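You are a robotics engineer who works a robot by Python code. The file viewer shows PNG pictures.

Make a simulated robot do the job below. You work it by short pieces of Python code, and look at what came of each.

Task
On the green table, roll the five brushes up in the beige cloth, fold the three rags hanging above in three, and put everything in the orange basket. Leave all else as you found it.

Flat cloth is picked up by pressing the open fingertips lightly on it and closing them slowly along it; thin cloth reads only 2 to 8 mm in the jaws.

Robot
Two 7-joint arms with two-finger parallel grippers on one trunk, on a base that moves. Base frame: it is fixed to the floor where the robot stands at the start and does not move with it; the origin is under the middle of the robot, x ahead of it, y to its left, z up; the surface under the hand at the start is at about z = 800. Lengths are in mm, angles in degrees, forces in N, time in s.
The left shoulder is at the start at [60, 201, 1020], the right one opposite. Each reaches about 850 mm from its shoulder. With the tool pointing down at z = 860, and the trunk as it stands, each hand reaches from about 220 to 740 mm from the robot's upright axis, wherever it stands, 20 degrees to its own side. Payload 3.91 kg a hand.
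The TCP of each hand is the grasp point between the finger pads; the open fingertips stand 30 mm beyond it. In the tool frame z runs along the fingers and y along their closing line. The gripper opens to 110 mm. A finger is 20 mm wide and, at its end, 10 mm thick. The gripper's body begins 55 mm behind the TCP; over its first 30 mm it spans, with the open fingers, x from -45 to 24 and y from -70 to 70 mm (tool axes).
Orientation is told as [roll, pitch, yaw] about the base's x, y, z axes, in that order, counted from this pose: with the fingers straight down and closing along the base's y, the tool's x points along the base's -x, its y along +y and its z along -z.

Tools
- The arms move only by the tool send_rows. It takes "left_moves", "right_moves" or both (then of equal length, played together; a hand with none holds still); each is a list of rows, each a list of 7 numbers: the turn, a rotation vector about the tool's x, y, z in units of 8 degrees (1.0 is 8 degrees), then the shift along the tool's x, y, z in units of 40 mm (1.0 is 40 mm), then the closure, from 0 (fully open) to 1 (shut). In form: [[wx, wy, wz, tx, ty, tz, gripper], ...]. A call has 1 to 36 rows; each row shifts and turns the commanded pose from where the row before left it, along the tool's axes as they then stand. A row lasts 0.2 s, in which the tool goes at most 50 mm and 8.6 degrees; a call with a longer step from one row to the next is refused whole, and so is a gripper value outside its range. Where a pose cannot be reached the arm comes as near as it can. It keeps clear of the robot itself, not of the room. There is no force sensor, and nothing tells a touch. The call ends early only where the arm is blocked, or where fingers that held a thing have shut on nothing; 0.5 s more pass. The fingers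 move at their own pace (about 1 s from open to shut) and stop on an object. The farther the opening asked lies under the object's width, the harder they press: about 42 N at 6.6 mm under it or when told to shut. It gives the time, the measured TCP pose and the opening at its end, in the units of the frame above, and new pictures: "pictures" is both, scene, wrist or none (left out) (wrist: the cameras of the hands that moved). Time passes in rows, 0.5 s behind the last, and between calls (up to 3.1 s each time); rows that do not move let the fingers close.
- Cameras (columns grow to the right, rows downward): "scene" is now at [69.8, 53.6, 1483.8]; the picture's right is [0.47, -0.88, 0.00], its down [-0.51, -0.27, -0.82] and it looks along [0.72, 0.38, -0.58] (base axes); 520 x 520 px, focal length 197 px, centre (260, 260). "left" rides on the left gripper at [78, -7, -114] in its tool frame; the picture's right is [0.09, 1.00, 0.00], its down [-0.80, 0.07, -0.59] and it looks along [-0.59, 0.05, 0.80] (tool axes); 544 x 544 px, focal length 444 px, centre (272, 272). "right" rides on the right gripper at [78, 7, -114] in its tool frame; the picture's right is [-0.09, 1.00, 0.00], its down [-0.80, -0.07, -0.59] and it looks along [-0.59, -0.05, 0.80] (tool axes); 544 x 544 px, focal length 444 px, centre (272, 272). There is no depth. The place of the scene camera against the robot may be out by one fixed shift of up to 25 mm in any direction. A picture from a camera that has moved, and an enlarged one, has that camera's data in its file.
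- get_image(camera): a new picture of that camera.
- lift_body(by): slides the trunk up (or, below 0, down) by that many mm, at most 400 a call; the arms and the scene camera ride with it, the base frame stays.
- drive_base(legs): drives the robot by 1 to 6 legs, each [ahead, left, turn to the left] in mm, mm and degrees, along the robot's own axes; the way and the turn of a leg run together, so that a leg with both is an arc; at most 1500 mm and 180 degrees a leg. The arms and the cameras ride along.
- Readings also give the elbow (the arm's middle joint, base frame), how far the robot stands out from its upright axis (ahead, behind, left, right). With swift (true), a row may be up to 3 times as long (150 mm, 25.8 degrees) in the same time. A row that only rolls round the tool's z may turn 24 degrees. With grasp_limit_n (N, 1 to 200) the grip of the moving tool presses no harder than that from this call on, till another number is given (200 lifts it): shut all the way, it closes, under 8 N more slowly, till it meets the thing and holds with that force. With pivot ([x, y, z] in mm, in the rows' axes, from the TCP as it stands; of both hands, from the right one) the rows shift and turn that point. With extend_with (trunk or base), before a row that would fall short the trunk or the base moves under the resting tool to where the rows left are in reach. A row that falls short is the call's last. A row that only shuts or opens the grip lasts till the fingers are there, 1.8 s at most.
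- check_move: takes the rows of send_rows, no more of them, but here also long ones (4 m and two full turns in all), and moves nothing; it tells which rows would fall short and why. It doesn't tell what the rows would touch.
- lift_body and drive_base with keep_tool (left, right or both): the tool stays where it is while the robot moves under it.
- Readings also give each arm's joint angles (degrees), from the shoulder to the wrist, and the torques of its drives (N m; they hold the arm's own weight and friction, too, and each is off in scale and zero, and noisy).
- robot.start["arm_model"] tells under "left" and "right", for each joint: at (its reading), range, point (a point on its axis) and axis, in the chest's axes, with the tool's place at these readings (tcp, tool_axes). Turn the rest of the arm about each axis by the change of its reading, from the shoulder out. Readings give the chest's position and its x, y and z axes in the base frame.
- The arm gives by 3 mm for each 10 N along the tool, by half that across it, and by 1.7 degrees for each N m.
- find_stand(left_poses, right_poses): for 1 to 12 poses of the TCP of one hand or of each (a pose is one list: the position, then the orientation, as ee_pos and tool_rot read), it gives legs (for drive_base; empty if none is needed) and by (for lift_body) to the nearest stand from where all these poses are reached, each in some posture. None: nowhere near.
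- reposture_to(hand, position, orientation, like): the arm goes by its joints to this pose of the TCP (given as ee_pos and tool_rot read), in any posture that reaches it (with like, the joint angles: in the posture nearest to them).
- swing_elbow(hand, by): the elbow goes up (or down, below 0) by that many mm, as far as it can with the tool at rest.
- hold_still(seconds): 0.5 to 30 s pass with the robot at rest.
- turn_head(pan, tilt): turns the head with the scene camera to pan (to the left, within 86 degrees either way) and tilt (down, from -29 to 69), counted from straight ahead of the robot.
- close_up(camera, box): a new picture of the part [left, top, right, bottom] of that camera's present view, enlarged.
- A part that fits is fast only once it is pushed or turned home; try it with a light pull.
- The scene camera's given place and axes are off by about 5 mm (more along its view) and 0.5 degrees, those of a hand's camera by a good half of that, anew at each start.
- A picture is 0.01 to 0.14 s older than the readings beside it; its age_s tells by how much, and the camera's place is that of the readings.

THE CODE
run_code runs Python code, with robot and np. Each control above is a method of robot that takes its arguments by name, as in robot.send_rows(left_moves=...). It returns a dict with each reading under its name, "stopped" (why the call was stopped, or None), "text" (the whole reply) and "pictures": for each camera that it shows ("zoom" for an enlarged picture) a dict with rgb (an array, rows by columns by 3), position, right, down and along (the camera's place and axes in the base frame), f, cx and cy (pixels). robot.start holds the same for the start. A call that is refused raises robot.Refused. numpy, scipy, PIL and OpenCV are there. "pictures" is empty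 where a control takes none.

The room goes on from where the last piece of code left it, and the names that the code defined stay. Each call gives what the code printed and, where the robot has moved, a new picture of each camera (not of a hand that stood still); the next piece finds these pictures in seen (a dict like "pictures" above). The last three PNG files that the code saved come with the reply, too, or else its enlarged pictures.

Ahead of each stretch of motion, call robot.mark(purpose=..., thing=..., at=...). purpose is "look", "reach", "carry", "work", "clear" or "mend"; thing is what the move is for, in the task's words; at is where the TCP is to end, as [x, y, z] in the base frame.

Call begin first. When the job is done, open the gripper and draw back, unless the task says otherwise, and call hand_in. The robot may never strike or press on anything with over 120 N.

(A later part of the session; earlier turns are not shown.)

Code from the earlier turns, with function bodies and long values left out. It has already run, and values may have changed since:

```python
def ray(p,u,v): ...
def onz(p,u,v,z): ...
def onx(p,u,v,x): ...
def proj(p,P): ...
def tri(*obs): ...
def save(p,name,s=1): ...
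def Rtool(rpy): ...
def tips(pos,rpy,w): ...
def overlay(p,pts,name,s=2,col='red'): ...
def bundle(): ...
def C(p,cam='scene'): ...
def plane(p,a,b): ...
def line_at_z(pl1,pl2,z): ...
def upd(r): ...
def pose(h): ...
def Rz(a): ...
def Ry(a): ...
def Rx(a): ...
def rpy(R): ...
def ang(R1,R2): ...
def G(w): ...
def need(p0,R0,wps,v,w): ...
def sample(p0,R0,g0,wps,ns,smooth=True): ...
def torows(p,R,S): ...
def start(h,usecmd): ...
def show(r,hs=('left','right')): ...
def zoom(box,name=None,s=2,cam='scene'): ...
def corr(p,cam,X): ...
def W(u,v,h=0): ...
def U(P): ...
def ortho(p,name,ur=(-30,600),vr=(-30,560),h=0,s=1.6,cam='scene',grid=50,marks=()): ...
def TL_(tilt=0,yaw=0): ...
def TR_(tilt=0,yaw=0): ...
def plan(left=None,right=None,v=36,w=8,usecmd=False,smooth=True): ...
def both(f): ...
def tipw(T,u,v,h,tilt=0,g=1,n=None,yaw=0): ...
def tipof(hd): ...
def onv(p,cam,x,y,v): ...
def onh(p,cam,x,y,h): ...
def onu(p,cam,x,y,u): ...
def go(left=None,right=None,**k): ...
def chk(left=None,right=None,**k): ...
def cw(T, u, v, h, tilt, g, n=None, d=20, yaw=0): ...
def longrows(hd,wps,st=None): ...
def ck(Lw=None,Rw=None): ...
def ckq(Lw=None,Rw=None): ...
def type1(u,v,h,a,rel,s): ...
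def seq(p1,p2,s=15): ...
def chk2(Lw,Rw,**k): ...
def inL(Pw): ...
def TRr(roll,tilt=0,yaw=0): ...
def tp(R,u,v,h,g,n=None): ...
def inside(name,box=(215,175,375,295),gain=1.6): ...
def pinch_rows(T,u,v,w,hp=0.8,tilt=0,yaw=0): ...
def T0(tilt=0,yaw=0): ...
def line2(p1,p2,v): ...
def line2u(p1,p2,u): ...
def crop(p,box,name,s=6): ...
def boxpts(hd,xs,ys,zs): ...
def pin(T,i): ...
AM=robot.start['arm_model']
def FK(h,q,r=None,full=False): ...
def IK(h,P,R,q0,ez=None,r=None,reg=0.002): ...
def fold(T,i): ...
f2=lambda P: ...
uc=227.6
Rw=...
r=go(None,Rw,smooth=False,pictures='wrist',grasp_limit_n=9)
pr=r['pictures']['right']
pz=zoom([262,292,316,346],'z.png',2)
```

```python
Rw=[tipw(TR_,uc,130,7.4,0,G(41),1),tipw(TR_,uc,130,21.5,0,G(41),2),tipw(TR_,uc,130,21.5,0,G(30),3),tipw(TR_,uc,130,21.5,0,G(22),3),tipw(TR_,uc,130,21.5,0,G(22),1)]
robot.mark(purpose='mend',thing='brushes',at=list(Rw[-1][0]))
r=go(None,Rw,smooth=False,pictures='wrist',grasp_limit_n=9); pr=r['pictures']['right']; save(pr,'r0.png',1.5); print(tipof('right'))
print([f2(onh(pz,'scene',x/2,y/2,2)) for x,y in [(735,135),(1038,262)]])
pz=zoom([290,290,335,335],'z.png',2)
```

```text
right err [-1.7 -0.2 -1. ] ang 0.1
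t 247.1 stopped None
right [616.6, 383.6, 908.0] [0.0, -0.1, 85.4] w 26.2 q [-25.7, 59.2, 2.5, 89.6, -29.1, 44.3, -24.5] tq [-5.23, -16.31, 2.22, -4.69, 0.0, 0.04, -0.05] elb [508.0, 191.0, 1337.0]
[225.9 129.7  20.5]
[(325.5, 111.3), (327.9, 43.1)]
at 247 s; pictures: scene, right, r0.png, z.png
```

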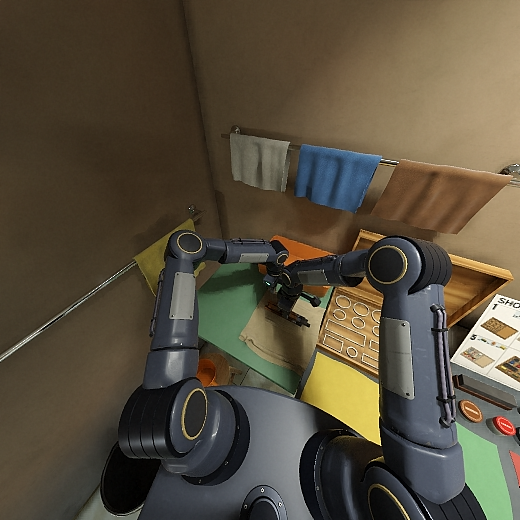

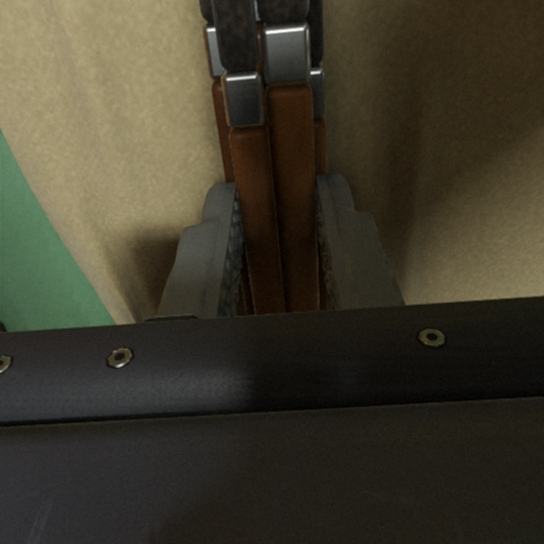

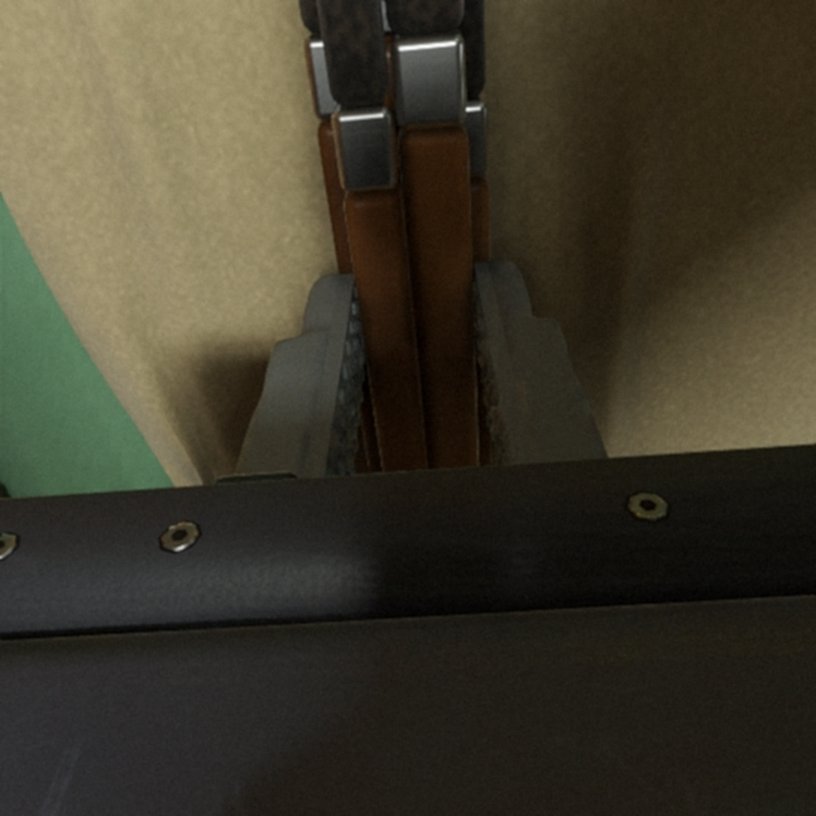

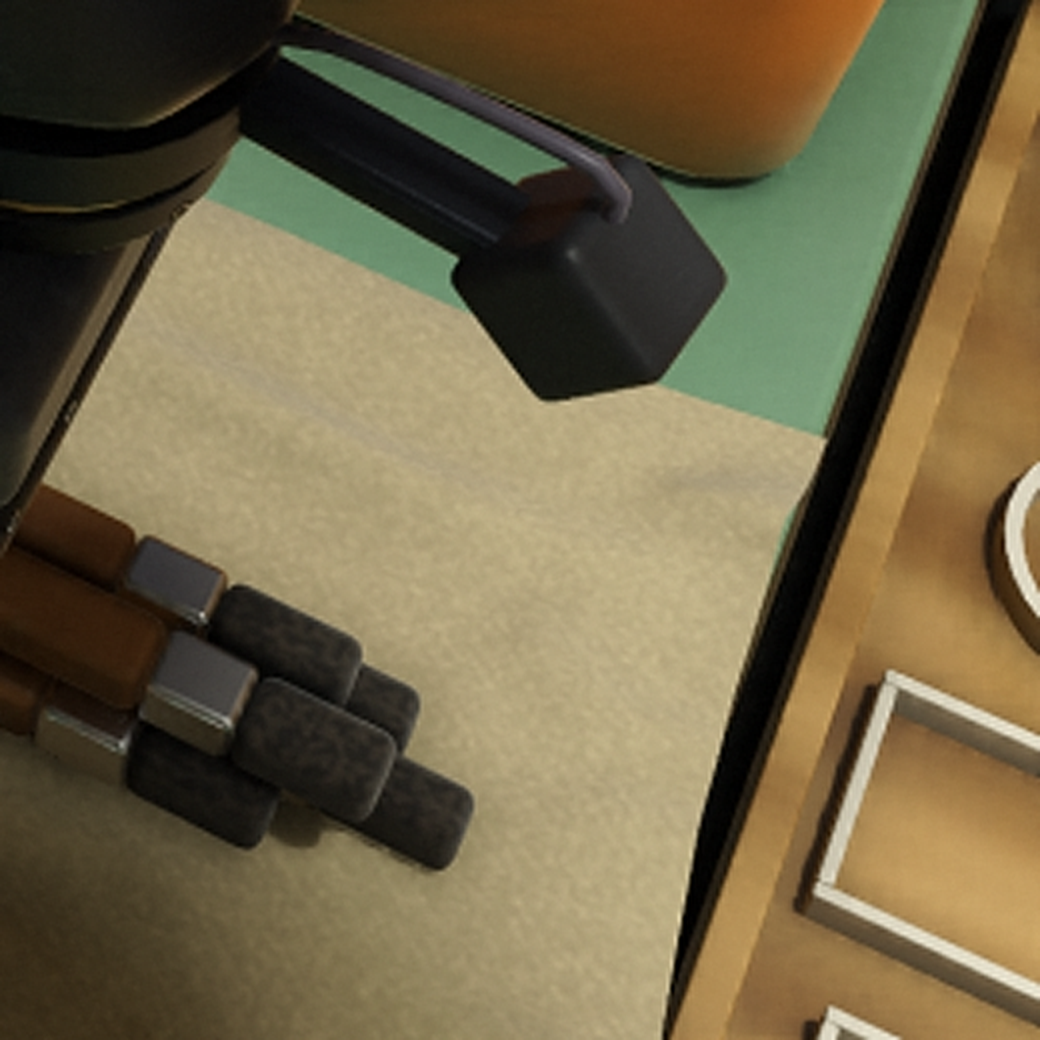

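```python
print([f2(onh(pz,'scene',x/2,y/2,2)) for x,y in [(205,200),(465,308),(660,385),(825,437)]])
R9=TRr(9); print(U(W(0,0,0)-100*R9[:,2]))
Rw=[tipw(TR_,uc,130,21.5,0,G(35),1),tipw(TR_,uc,130,40,0,G(35),2),tp(TRr(4),262,90,50,G(28),3),tp(TRr(9),305,32,36,G(22),3),tp(TRr(9),313,25,14,G(22),2)]
if chk2(None,Rw):
    robot.mark(purpose='reach',thing='beige cloth',at=list(Rw[-1][0]))
    r=go(None,Rw,smooth=False,pictures='wrist',grasp_limit_n=30); pr=r['pictures']['right']; save(pr,'r0.png',2); print(tipof('right'))
    pz=zoom([250,262,345,357],'z.png',2)
```

```text
[(324.5, 116.7), (326.4, 67.5), (328.6, 32.0), (333.0, 3.6)]
[ -0.  -15.6  98.8]
11 every row is in reach
right err [-1.2 -0.5 -1.1] ang 0.1
t 250.4 stopped None
right [693.4, 267.1, 900.0] [0.1, -9.1, 85.4] w 21.2 q [-2.4, 53.0, 6.6, 91.7, -28.0, 37.7, -46.3] tq [-5.91, -16.4, 2.8, -4.04, 0.04, -0.1, 0.01] elb [537.0, 77.0, 1326.0]
[311.8  24.4  12.9]
at 250 s; pictures: scene, right, r0.png, z.png
```

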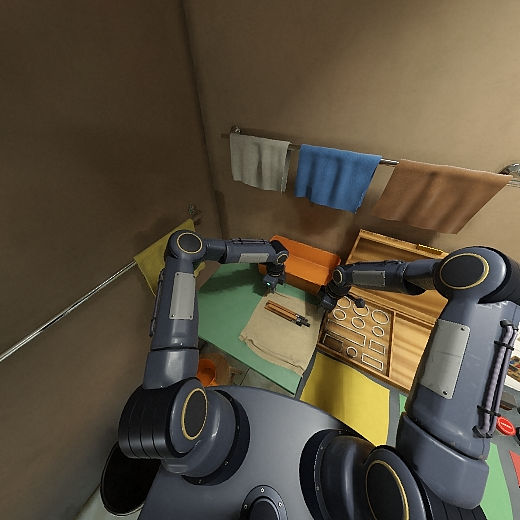

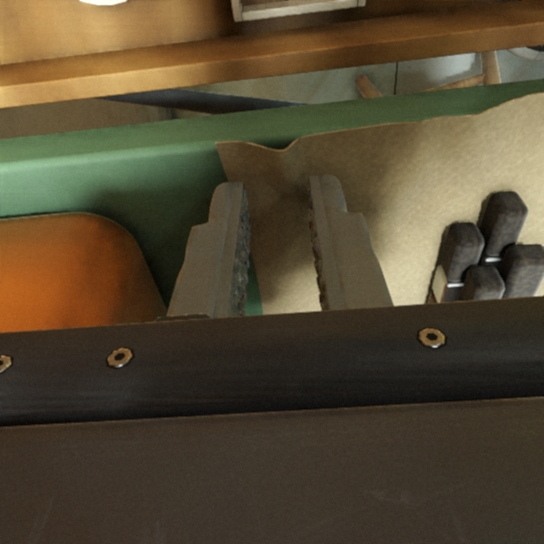

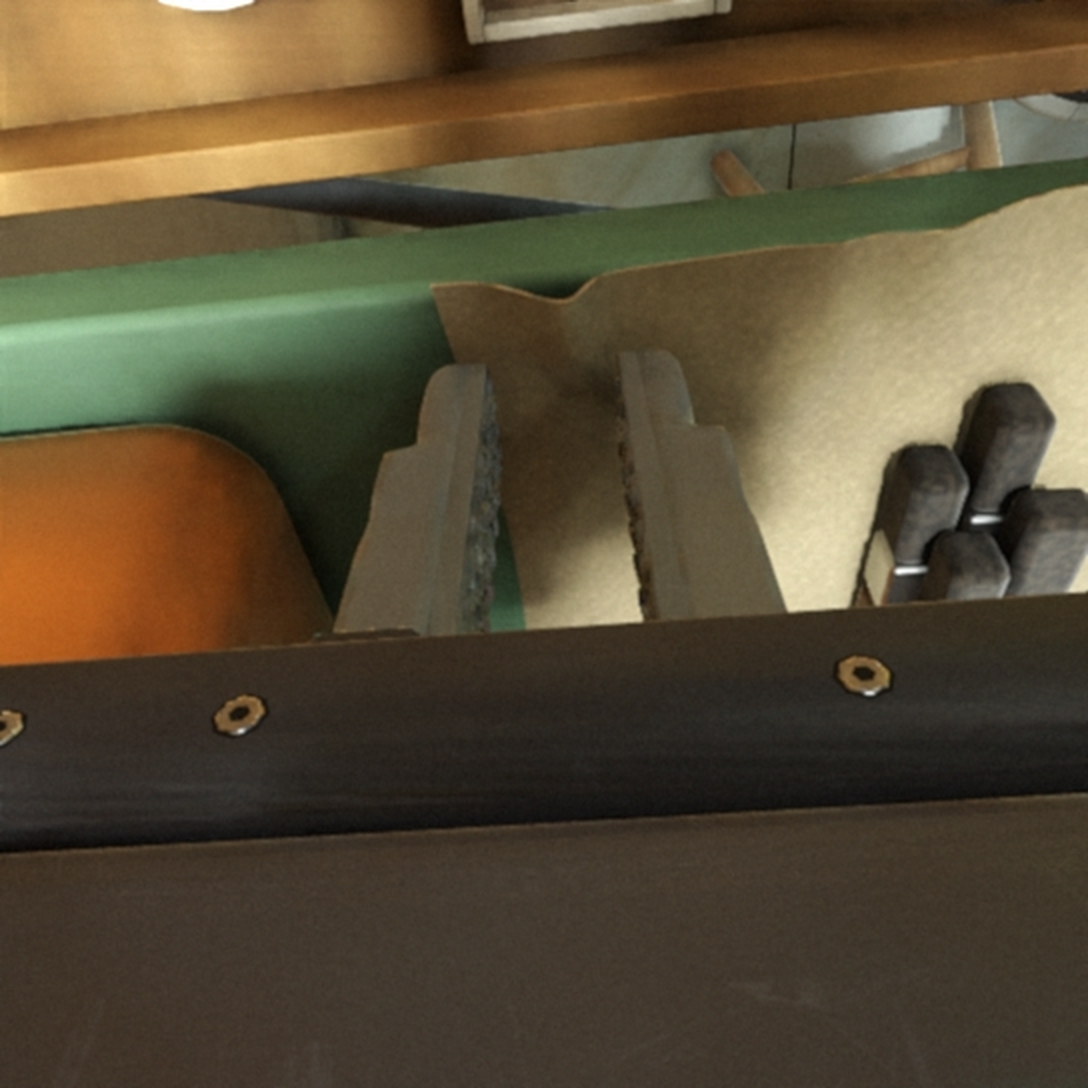

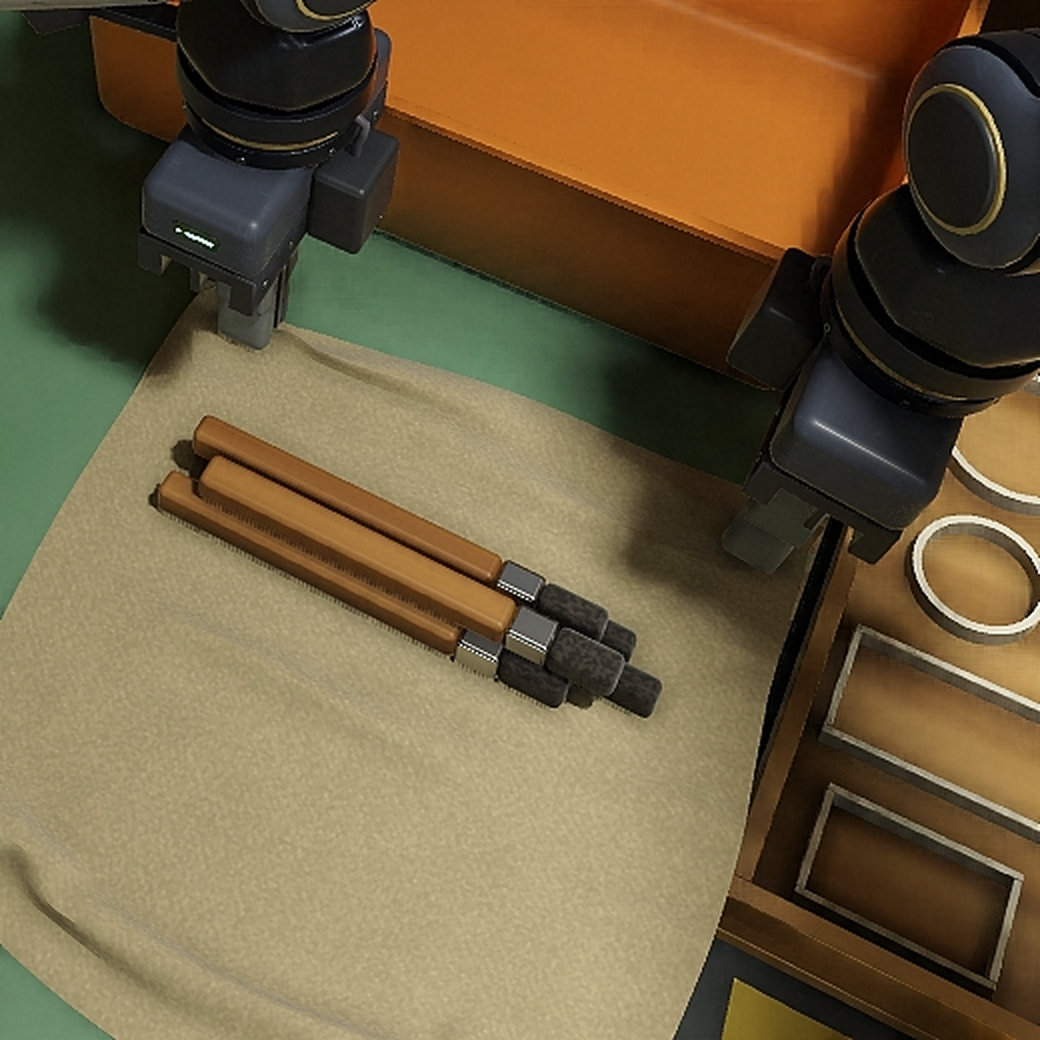

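```python
for x,y in [(432,285),(444,325),(455,360),(503,510),(515,565),(525,625),(500,286),(565,302),(610,273),(800,247)]: print(x,y,f2(onh(pr,'right',x/2,y/2,2.5)))
print('tips',f2(onh(pr,'right',486/2,366/2,11.5)),f2(onh(pr,'right',620/2,353/2,11.5)))
print('basket base',[f2(onh(pr,'right',x/2,y/2,0)) for x,y in [(150,424),(240,450),(290,520),(330,610)]])
```

```text
432 285 (331.2, 3.8)
444 325 (330.6, 11.8)
455 360 (329.8, 19.3)
503 510 (325.8, 58.0)
515 565 (325.2, 75.5)
525 625 (325.2, 97.3)
500 286 (319.7, 5.2)
565 302 (308.7, 9.5)
610 273 (300.7, 4.7)
800 247 (268.7, 3.2)
tips (323.2, 15.1) (300.0, 14.9)
basket base [(392.6, 29.4), (377.2, 37.8), (373.0, 58.2), (372.4, 89.1)]
at 250 s; pictures: none, as the robot has not moved
```

```python
R9=TRr(9); ur=315.0
Rw=[tp(R9,ur,25,8,G(22),2),tp(R9,ur,25,2.1,G(22),2),tp(R9,ur,25,2.1,G(22),1),tp(R9,ur,25,2.1,G(17),1),tp(R9,ur,25,2.1,G(13),1),tp(R9,ur,25,2.1,1,2),tp(R9,ur,25,2.1,1,1)]
Lw=[tipw(TL_,302.5,228,5,0,1,2),tipw(TL_,302.5,228,8,0,1,2),tipw(TL_,302.5,228,8,0,1,1),tipw(TL_,305,228,8,0,1,1),tipw(TL_,307,228,8,0,1,1),tipw(TL_,311.5,228,8,0,1,2),tipw(TL_,311.5,228,8,0,1,1)]
if chk2(Lw,Rw):
    robot.mark(purpose='reach',thing='beige cloth',at=list(Rw[-1][0]))
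    r=go(Lw,Rw,smooth=False,pictures='wrist',grasp_limit_n=30); pr=r['pictures']['right']; save(pr,'r0.png',1.5); print(tipof('left'),tipof('right'))
    pz=zoom([250,262,345,357],'z.png',2)
```

```text
10 every row is in reach
left err [-1.   0.5  0.1] ang 0.2
right err [ 0.4 -0.5  3.3] ang 1.3
t 252.5 stopped None
left [708.8, 475.3, 895.6] [0.1, 0.2, -94.7] w 1.8 q [12.7, 69.2, 40.6, 74.0, -66.0, 67.7, -59.0] tq [-5.92, -17.15, 5.0, -2.53, -0.19, -0.1, 0.02] elb [472.0, 642.0, 1220.0]
right [697.0, 267.0, 892.5] [-1.2, -9.5, 85.5] w 1.6 q [-2.5, 53.8, 5.8, 91.8, -28.8, 35.4, -45.9] tq [-3.58, -10.64, 1.33, -2.09, 0.26, 0.51, 0.04] elb [540.0, 79.0, 1323.0]
[310.5 228.5   8.1] [316.   24.8   5.4]
at 253 s; pictures: scene, right, left, r0.png, z.png
```

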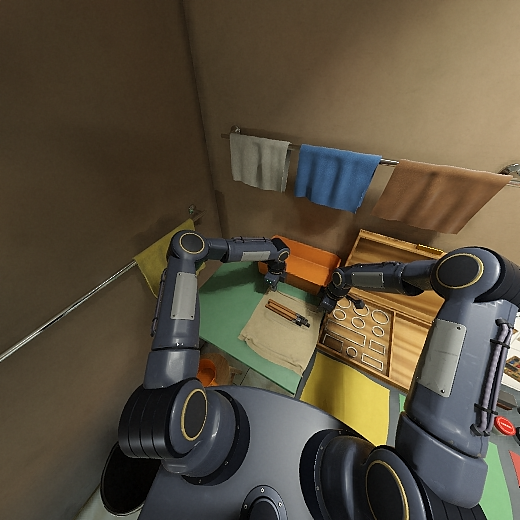

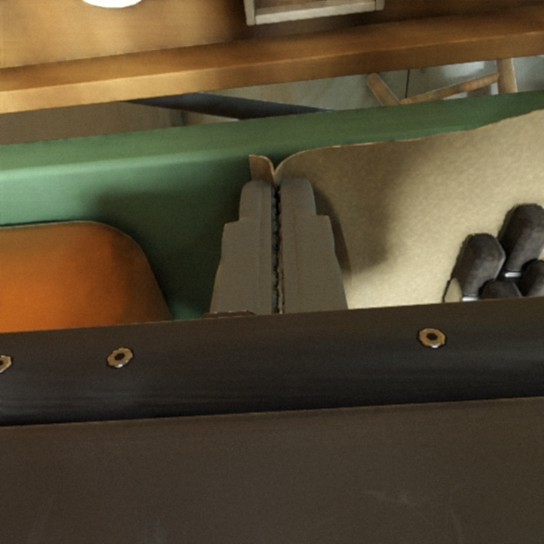

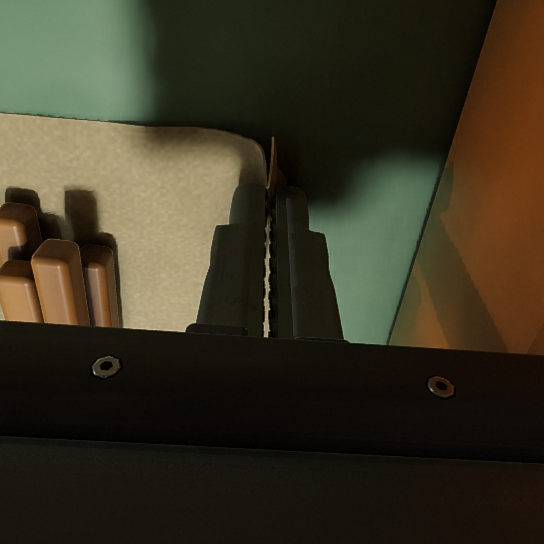

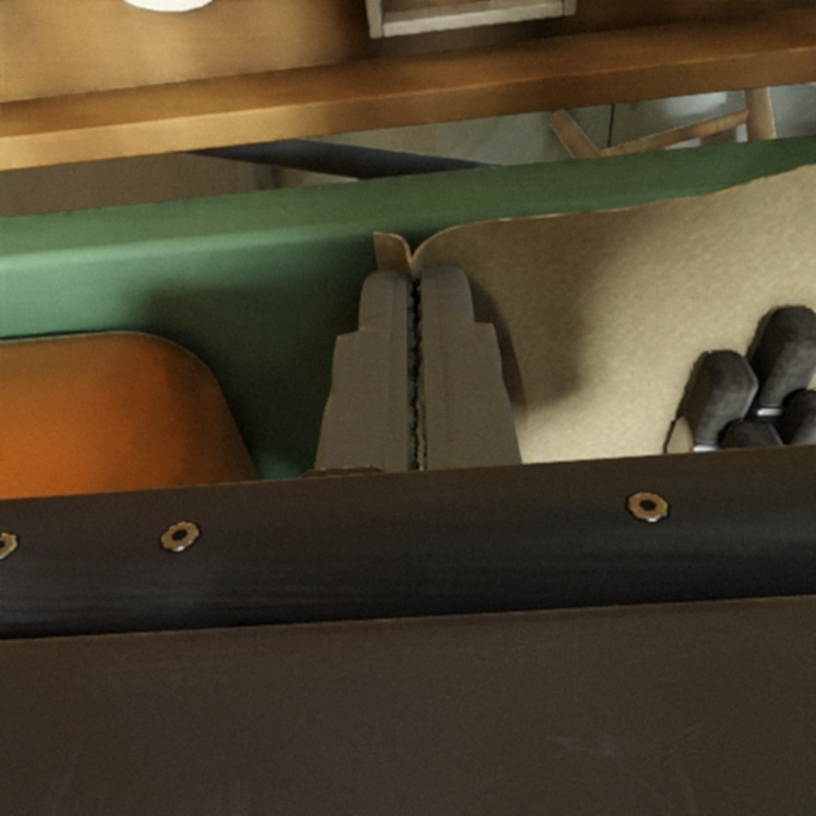

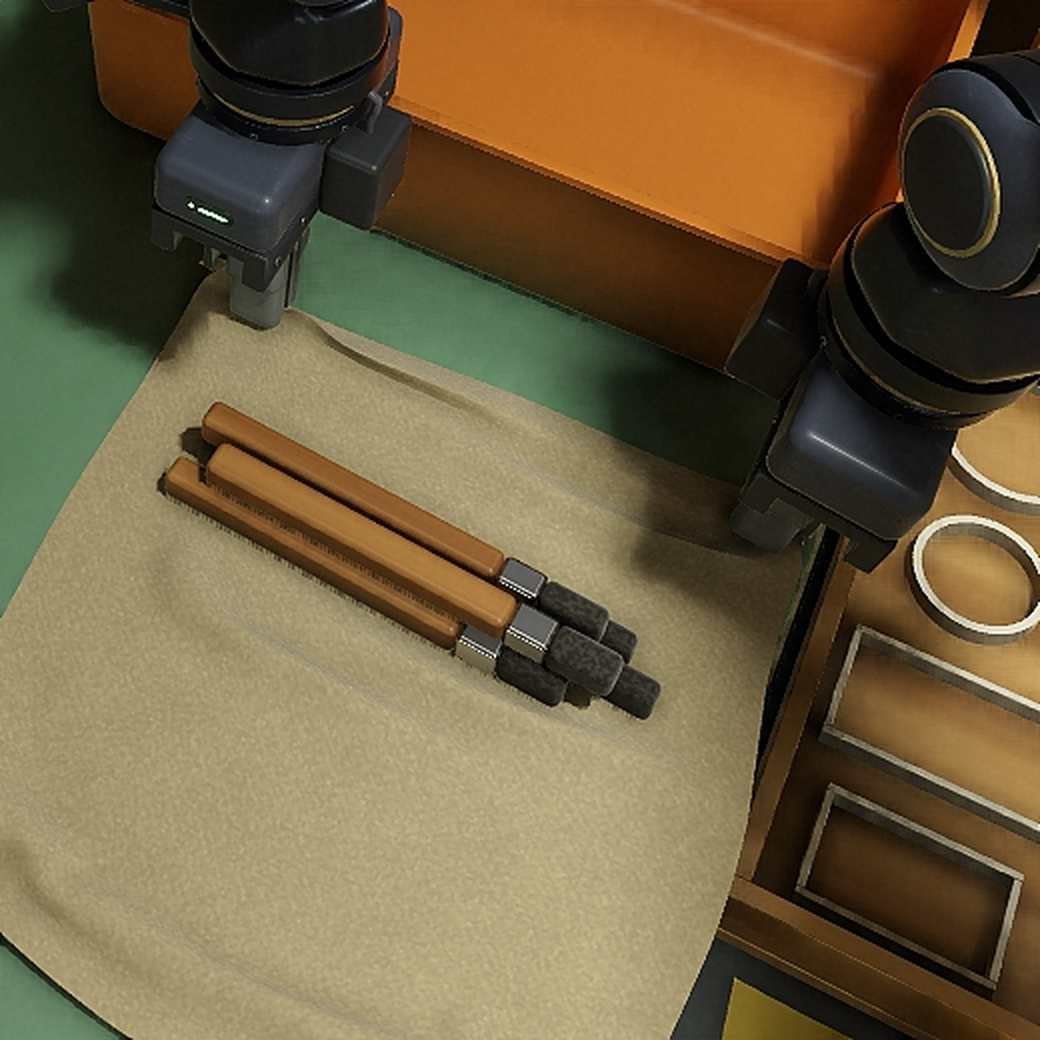

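```python
pz=zoom([255,285,320,350])
ortho(pz,'o.png',(180,280),(20,240),h=16.5,s=5,grid=20)
ortho(pz,'o2.png',(180,280),(20,240),h=30,s=5,grid=20)
pl=r['pictures']['left']; save(pl,'l.png',2)
print([f2(onh(pl,'left',x,y,15)) for x,y in [(113,252),(117,320)]])
```

```text
[(257.4, 212.4), (255.0, 179.7)]
at 253 s; pictures: o.png, o2.png, l.png
```

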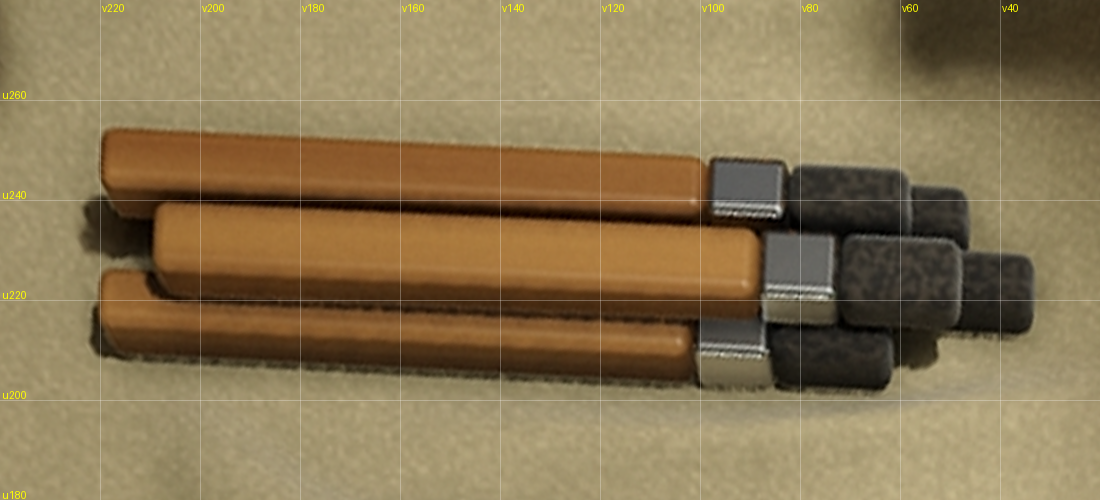

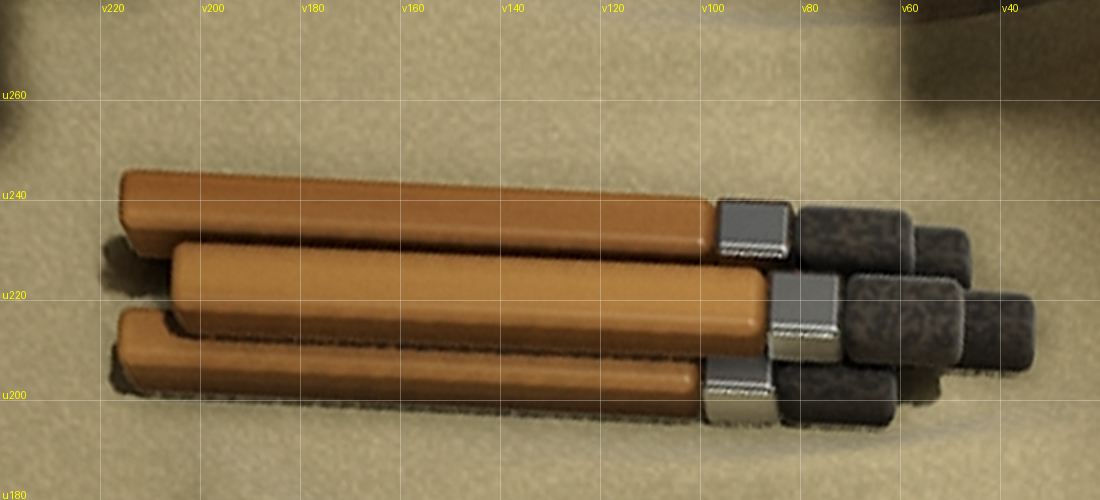

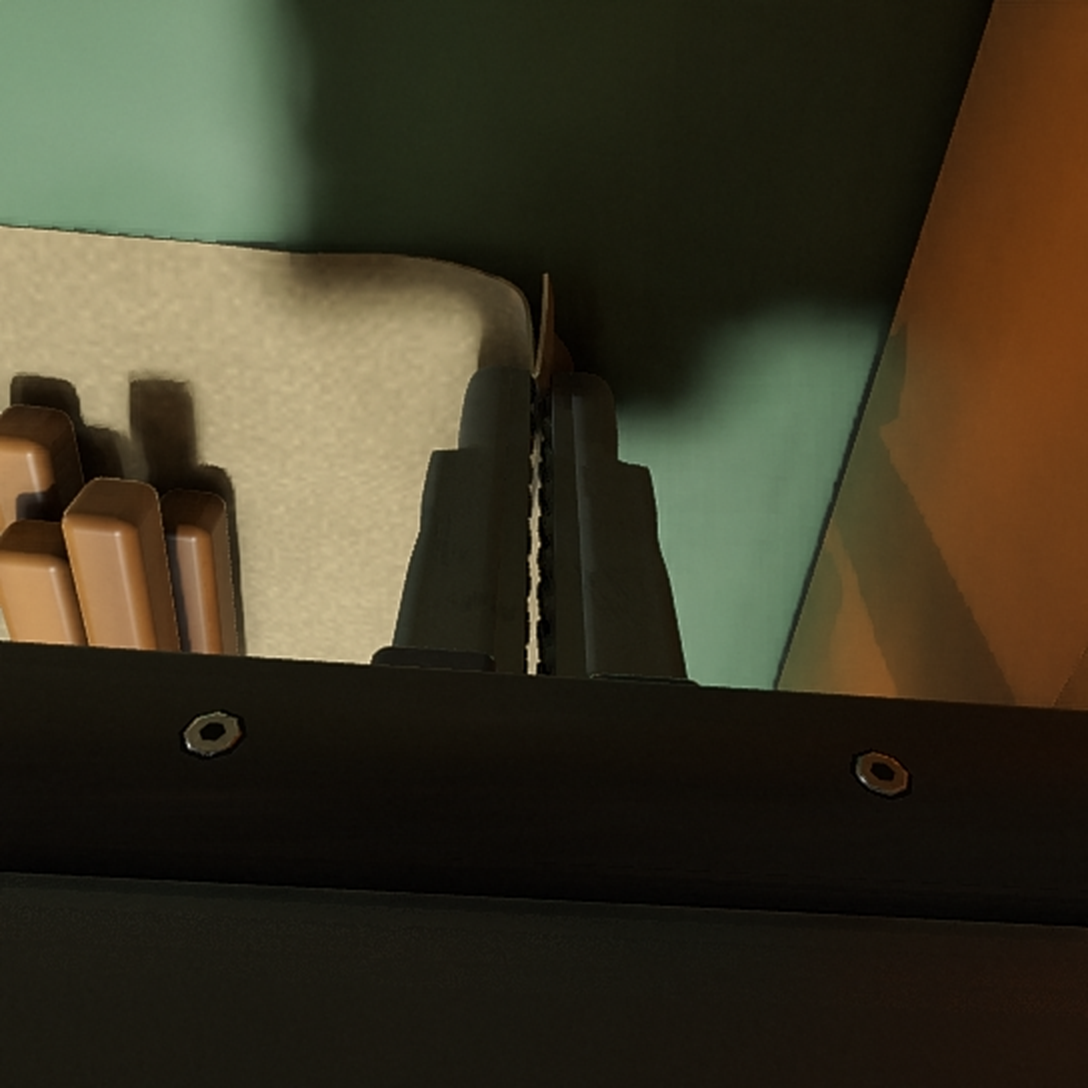

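```python
Lw=[tipw(TL_,306,228,19,-7,1,2),tipw(TL_,291,227.5,41,-19,1,3),tipw(TL_,267,227,53.5,-31,1,3),tipw(TL_,244,227,52.5,-41,1,3),tipw(TL_,231,227,44,-48,1,2),tipw(TL_,226.5,227,37,-51,1,2)]
Rw=[tp(TRr(9,-8),310,25.5,24,1,2),tp(TRr(8,-21),291,26,54,1,3),tp(TRr(6,-34),259,26,71,1,3),tp(TRr(4,-46),228,26,68,1,3),tp(TRr(2,-54),207,26,54,1,2),tp(TRr(0,-59),198,26,36,1,2)]
if chk2(Lw,Rw):
    robot.mark(purpose='work',thing='beige cloth',at=list(Lw[-1][0]))
    r=go(Lw,Rw,pictures='wrist'); pr=r['pictures']['right']; pl=r['pictures']['left']; save(pr,'r0.png',1.5); save(pl,'l0.png',1.5); print(tipof('left'),tipof('right'))
    pz=zoom([250,272,335,357],'z.png',2)
```

```text
15 every row is in reach
left err [-0.   1.4  0.4] ang 0.3
right err [-1.2 -0.4 -1.3] ang 0.5
t 258.2 stopped None
left [601.7, 483.9, 913.8] [50.7, -0.1, -94.7] w 1.8 q [-32.2, 57.9, -34.9, 131.3, -12.2, -51.9, -78.1] tq [-3.95, -11.91, -1.53, -1.22, 0.3, -0.86, -0.04] elb [441.0, 445.0, 1352.0]
right [553.6, 284.2, 907.7] [-59.1, -0.5, 85.6] w 1.6 q [-92.0, 90.6, -42.2, 131.6, 51.1, -25.0, -48.1] tq [-0.88, -12.62, -4.24, 2.01, 0.24, -0.5, -0.08] elb [192.0, 396.0, 1244.0]
[226.3 228.3  37.3] [196.8  25.7  34.8]
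at 258 s; pictures: scene, right, left, r0.png, l0.png, z.png
```

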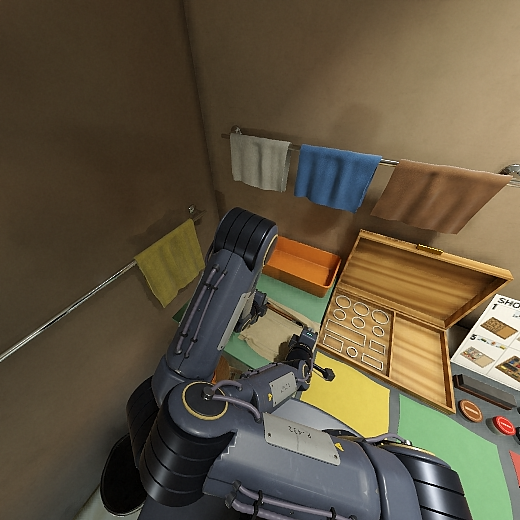

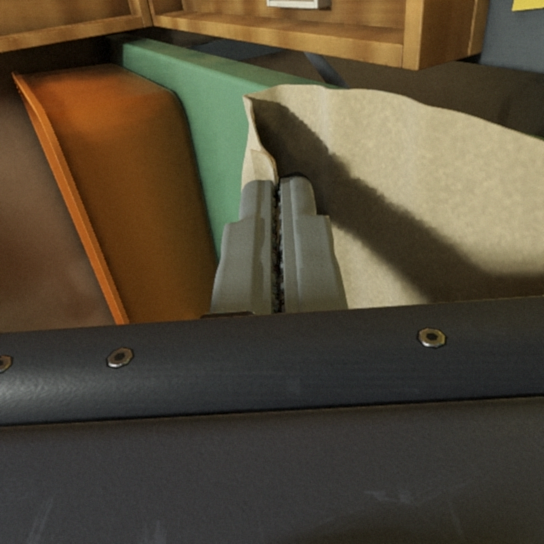

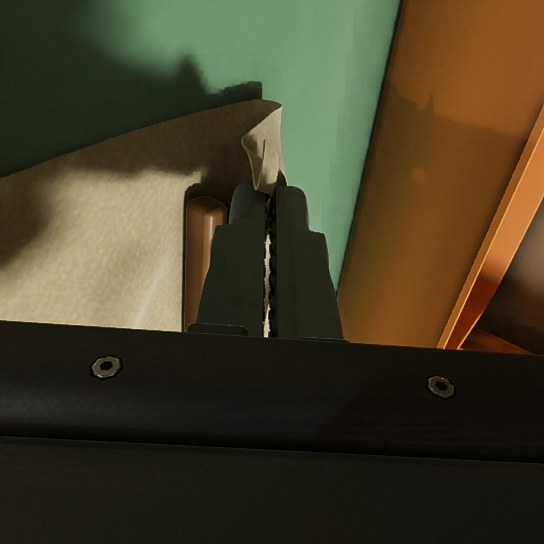

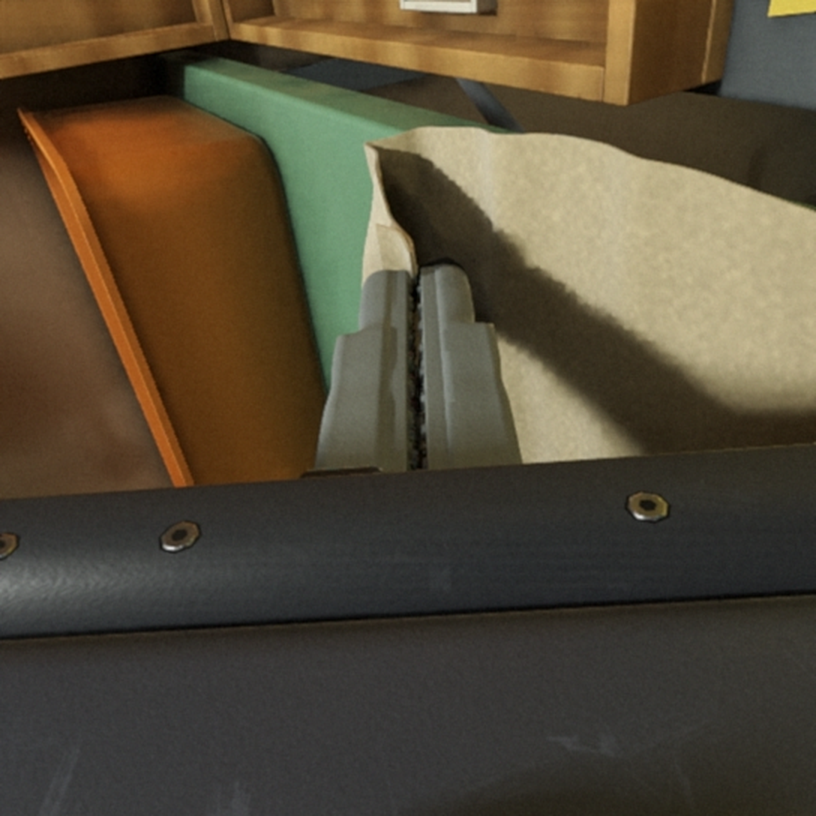

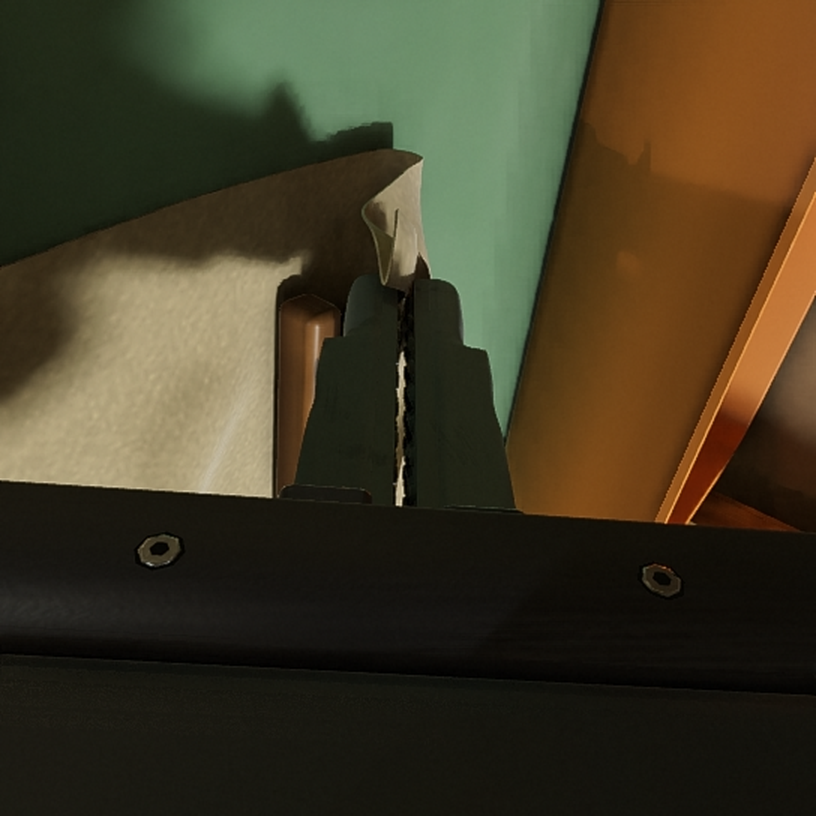

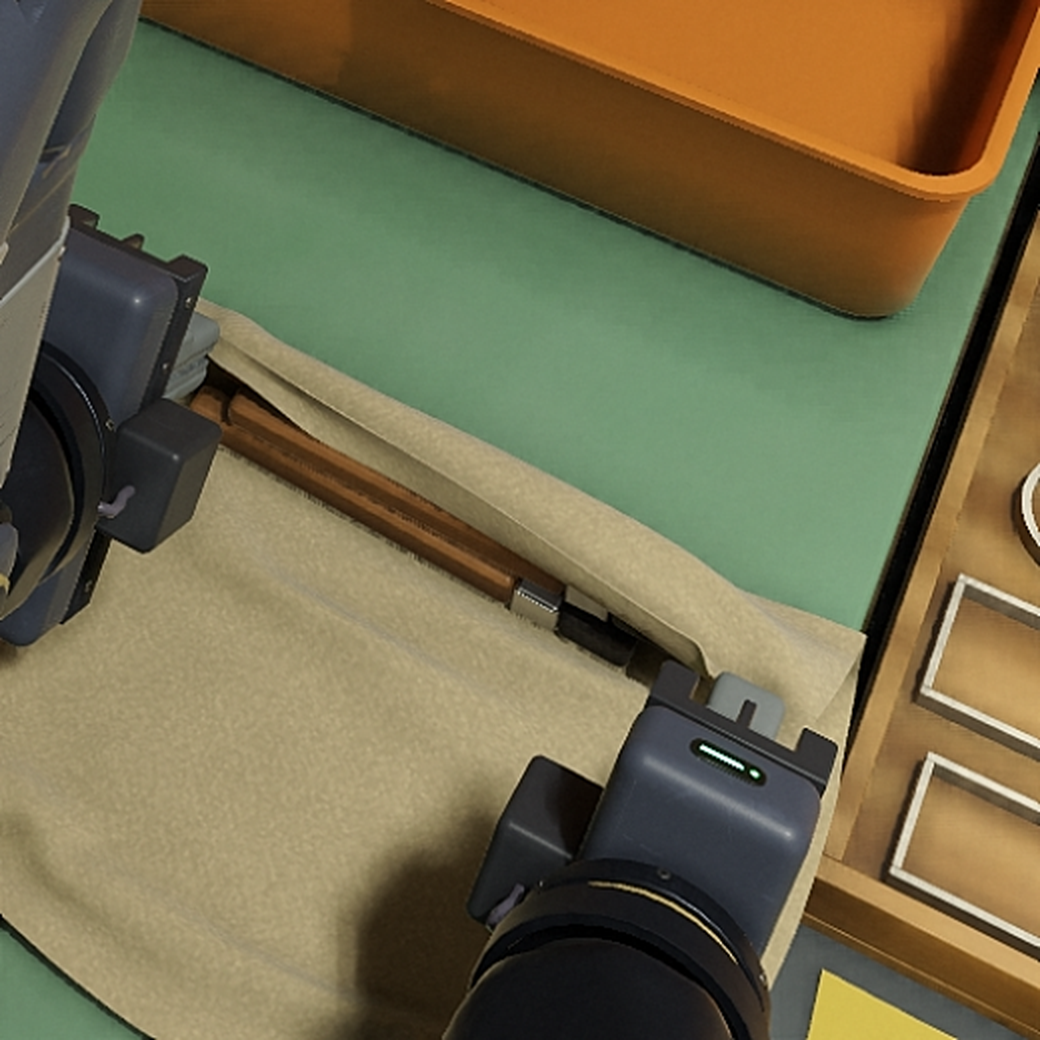

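```python
pz=zoom([262,290,322,350],'z.png',2)
ortho(pz,'o.png',(170,290),(-10,250),h=30,s=4,grid=20)
ortho(pz,'o2.png',(170,290),(-10,250),h=16.5,s=4,grid=20)
print('R side edge',[onv(pr,'right',x/1.5,y/1.5,2).round(1) for x,y in [(366,145),(383,190),(412,245),(420,128),(500,132)]])
print('L side edge',[onv(pl,'left',x/1.5,y/1.5,254).round(1) for x,y in [(422,156),(385,150),(362,208),(385,285),(397,210),(300,165)]])
```

```text
R side edge [array([250.4,   2. ,  15.9]), array([213.1,   2. ,  31.3]), array([180.6,   2. ,  43. ]), array([252.9,   2. ,  -3.9]), array([230.1,   2. , -16.3])]
L side edge [array([258.9, 254. ,  12.6]), array([254.6, 254. ,   3.6]), array([219. , 254. ,  28.2]), array([195.9, 254. ,  54.6]), array([224.1, 254. ,  33.5]), array([227.8, 254. ,   0.2])]
at 258 s; pictures: z.png, o.png, o2.png
```

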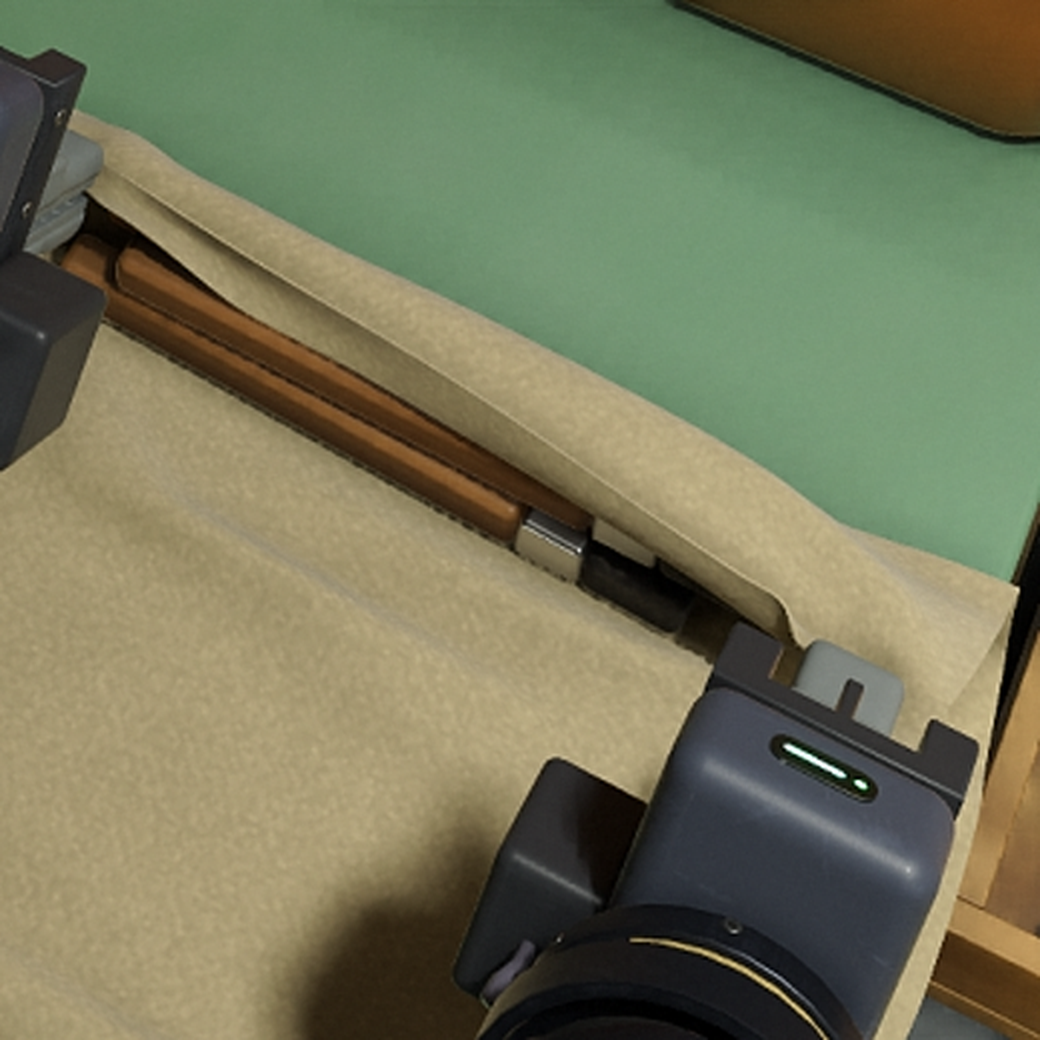

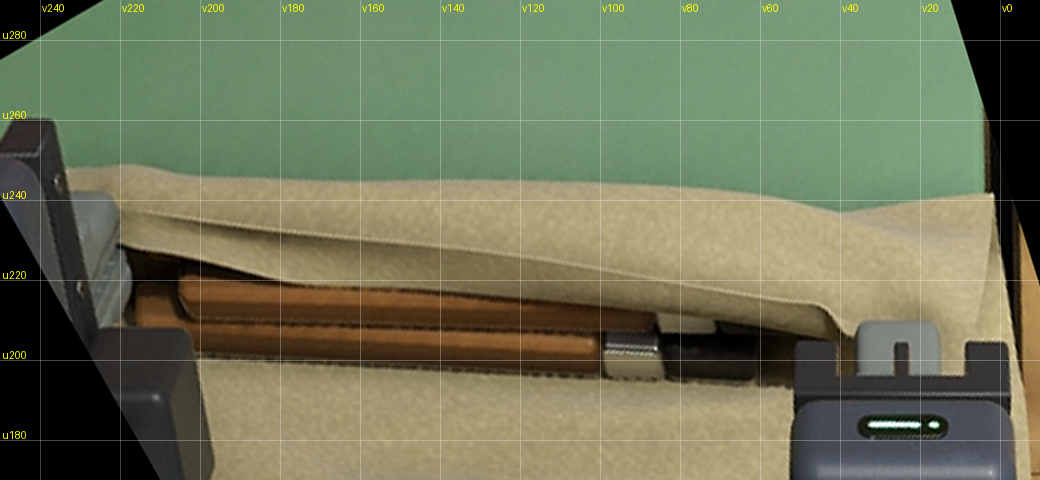

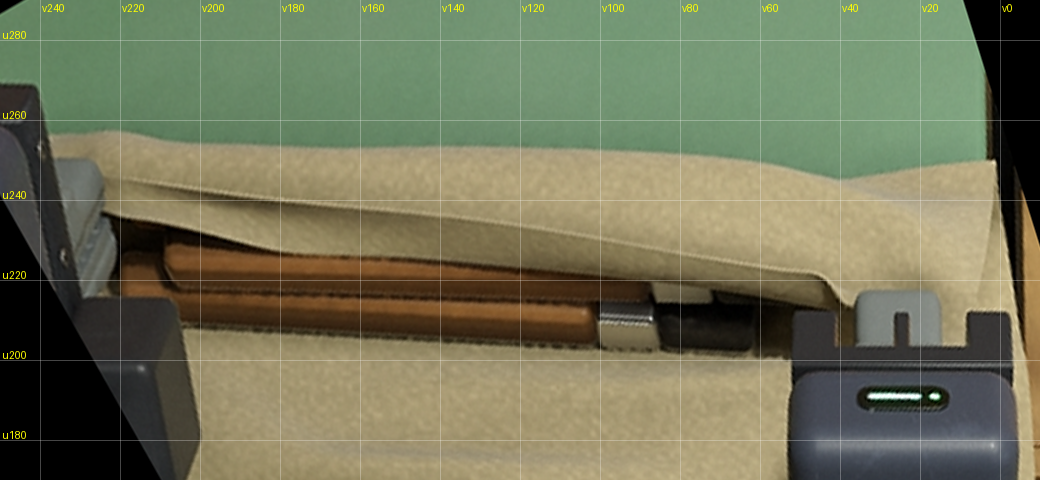

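```python
def elbow_scan(h,P,R,n=24):
    # all postures on the elbow circle (both wrist branches)
    out=[]; lo,hi=np.array(AM[h]['range']).T; rng=np.random.default_rng(1)
    for k in range(n):
        q0=rng.uniform(lo*0.8,hi*0.8); q0[3]=110; q0[1]=rng.uniform(20,100)
        q,e,a,pts=IK(h,P,R,q0,reg=0.0005)
        if e<0.5 and a<0.3: out.append((q,pts))
    return out
def track(h,poses,q,ez):
    res=[]
    for P,R in poses:
        q,e,a,pts=IK(h,P,R,q,ez); res.append((q,e,a,pts))
    return res
for h,T,v,q0 in (('left',TL_,141,[13,68,42,74,-66,69,-59]),('right',TR_,111,[-10,56,2,87,-30,45,-40])):
    for ez in (1300,1200,1100):
        print(h,ez)
        poses=[cw(T,240,v,65,t,1)[:2] for t in (42,34,0,-30,-45,-56)]
        for t,(q,e,a,pts) in zip((42,34,0,-30,-45,-56),track(h,poses,np.array(q0,float),ez)):
            print('  ',t,np.round(q).astype(int),round(e,1),'elbow',np.round(U(pts[3])).astype(int),'wrist',np.round(U(pts[5])).astype(int))
```

```text
left 1300
   42 [-25  79 -19  49   3 101 -86] 3.0 elbow [110 165 384] wrist [379 142 228]
   34 [-27  74 -20  57   3  91 -86] 1.2 elbow [ 97 165 414] wrist [358 141 245]
   0 [ -60   77  -66   92   56   59 -122] 0.0 elbow [ 13   2 443] wrist [240 141 280]
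   -30 [ -71   79  -67  116  109   37 -165] 0.0 elbow [-33 -42 442] wrist [132 141 251]
   -45 [ -79   95  -73  123  136   48 -172] 5.3 elbow [ -63 -100  359] wrist [ 96 135 227]
   -56 [ -84  107  -74  126  154   53 -172] 7.7 elbow [ -87 -122  291] wrist [ 71 132 201]
left 1200
   42 [ -9  81  23  47 -31 107 -68] 0.0 elbow [117 251 342] wrist [384 141 225]
   34 [ -2  78  38  57 -44 101 -60] 0.0 elbow [107 293 343] wrist [360 141 243]
   0 [ 16  72  59  92 -78  78 -36] 0.0 elbow [ 59 387 343] wrist [240 141 280]
   -30 [  23   69   58  116 -116   65   -9] 0.0 elbow [ 30 421 342] wrist [133 141 251]
   -45 [  23   69   50  124 -141   66   10] 0.0 elbow [ 31 421 342] wrist [ 88 141 217]
   -56 [  21   70   42  127 -160   70   24] 0.0 elbow [ 41 410 342] wrist [ 62 141 185]
left 1100
   42 [  1  88  54  48 -56 115 -58] 1.9 elbow [114 292 283] wrist [381 142 224]
   34 [  8  91  69  57 -72 115 -51] 0.5 elbow [104 320 255] wrist [360 141 243]
   0 [ 22  88  78  92 -95  97 -35] 0.0 elbow [ 61 394 243] wrist [240 141 280]
   -30 [  31   85   72  116 -123   82  -18] 0.0 elbow [ 26 434 242] wrist [133 141 251]
   -45 [  33   84   64  124 -144   77   -6] 0.0 elbow [ 16 443 242] wrist [ 88 141 217]
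   -56 [  33   84   56  127 -162   77    4] 0.0 elbow [ 15 444 242] wrist [ 62 141 185]
right 1300
   42 [-23  75 -20  56  21  93 -64] 1.9 elbow [162 -29 400] wrist [381 109 227]
   34 [-26  71 -20  62  18  84 -63] 0.7 elbow [148 -30 426] wrist [359 110 244]
   0 [-63  78 -63  90  54  59 -85] 0.0 elbow [-25  86 443] wrist [240 111 280]
   -30 [-78  80 -60 107  60  22 -83] 0.0 elbow [-114   97  442] wrist [133 111 251]
   -45 [-81  80 -52 112 -44   3  25] 0.0 elbow [-127   96  442] wrist [ 88 111 217]
   -56 [-79  80 -42 113 -99  22  83] 0.0 elbow [-114   97  442] wrist [ 62 111 185]
right 1200
   42 [ -1  78  31  54 -22  94 -40] 0.0 elbow [ 220 -127  343] wrist [384 111 225]
   34 [  3  76  41  62 -35  89 -33] 0.0 elbow [ 224 -152  343] wrist [360 111 243]
   0 [ 10  74  58  90 -78  78  -2] 0.0 elbow [ 227 -194  343] wrist [240 111 280]
   -30 [   6   75   55  107 -111   84   24] 0.0 elbow [ 227 -172  343] wrist [133 111 251]
   -45 [   1   77   48  112 -125   91   36] 0.0 elbow [ 223 -141  342] wrist [ 88 111 217]
   -56 [  -4   79   41  113 -133   97   44] 0.0 elbow [ 216 -110  342] wrist [ 62 111 185]
right 1100
   42 [ 10  92  70  54 -57 107 -25] 0.0 elbow [ 231 -161  243] wrist [384 111 225]
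   34 [ 12  91  73  62 -64 103 -20] 0.0 elbow [ 232 -174  243] wrist [360 111 243]
   0 [ 16  90  78  90 -95  97  -1] 0.0 elbow [ 233 -199  243] wrist [240 111 280]
   -30 [  14   91   71  107 -124  101   16] 0.0 elbow [ 233 -184  243] wrist [133 111 251]
   -45 [  11   92   63  112 -138  106   23] 0.0 elbow [ 232 -165  243] wrist [ 88 111 217]
   -56 [   8   93   56  113 -148  110   29] 0.0 elbow [ 229 -146  243] wrist [ 62 111 185]
at 258 s; pictures: none, as the robot has not moved
```

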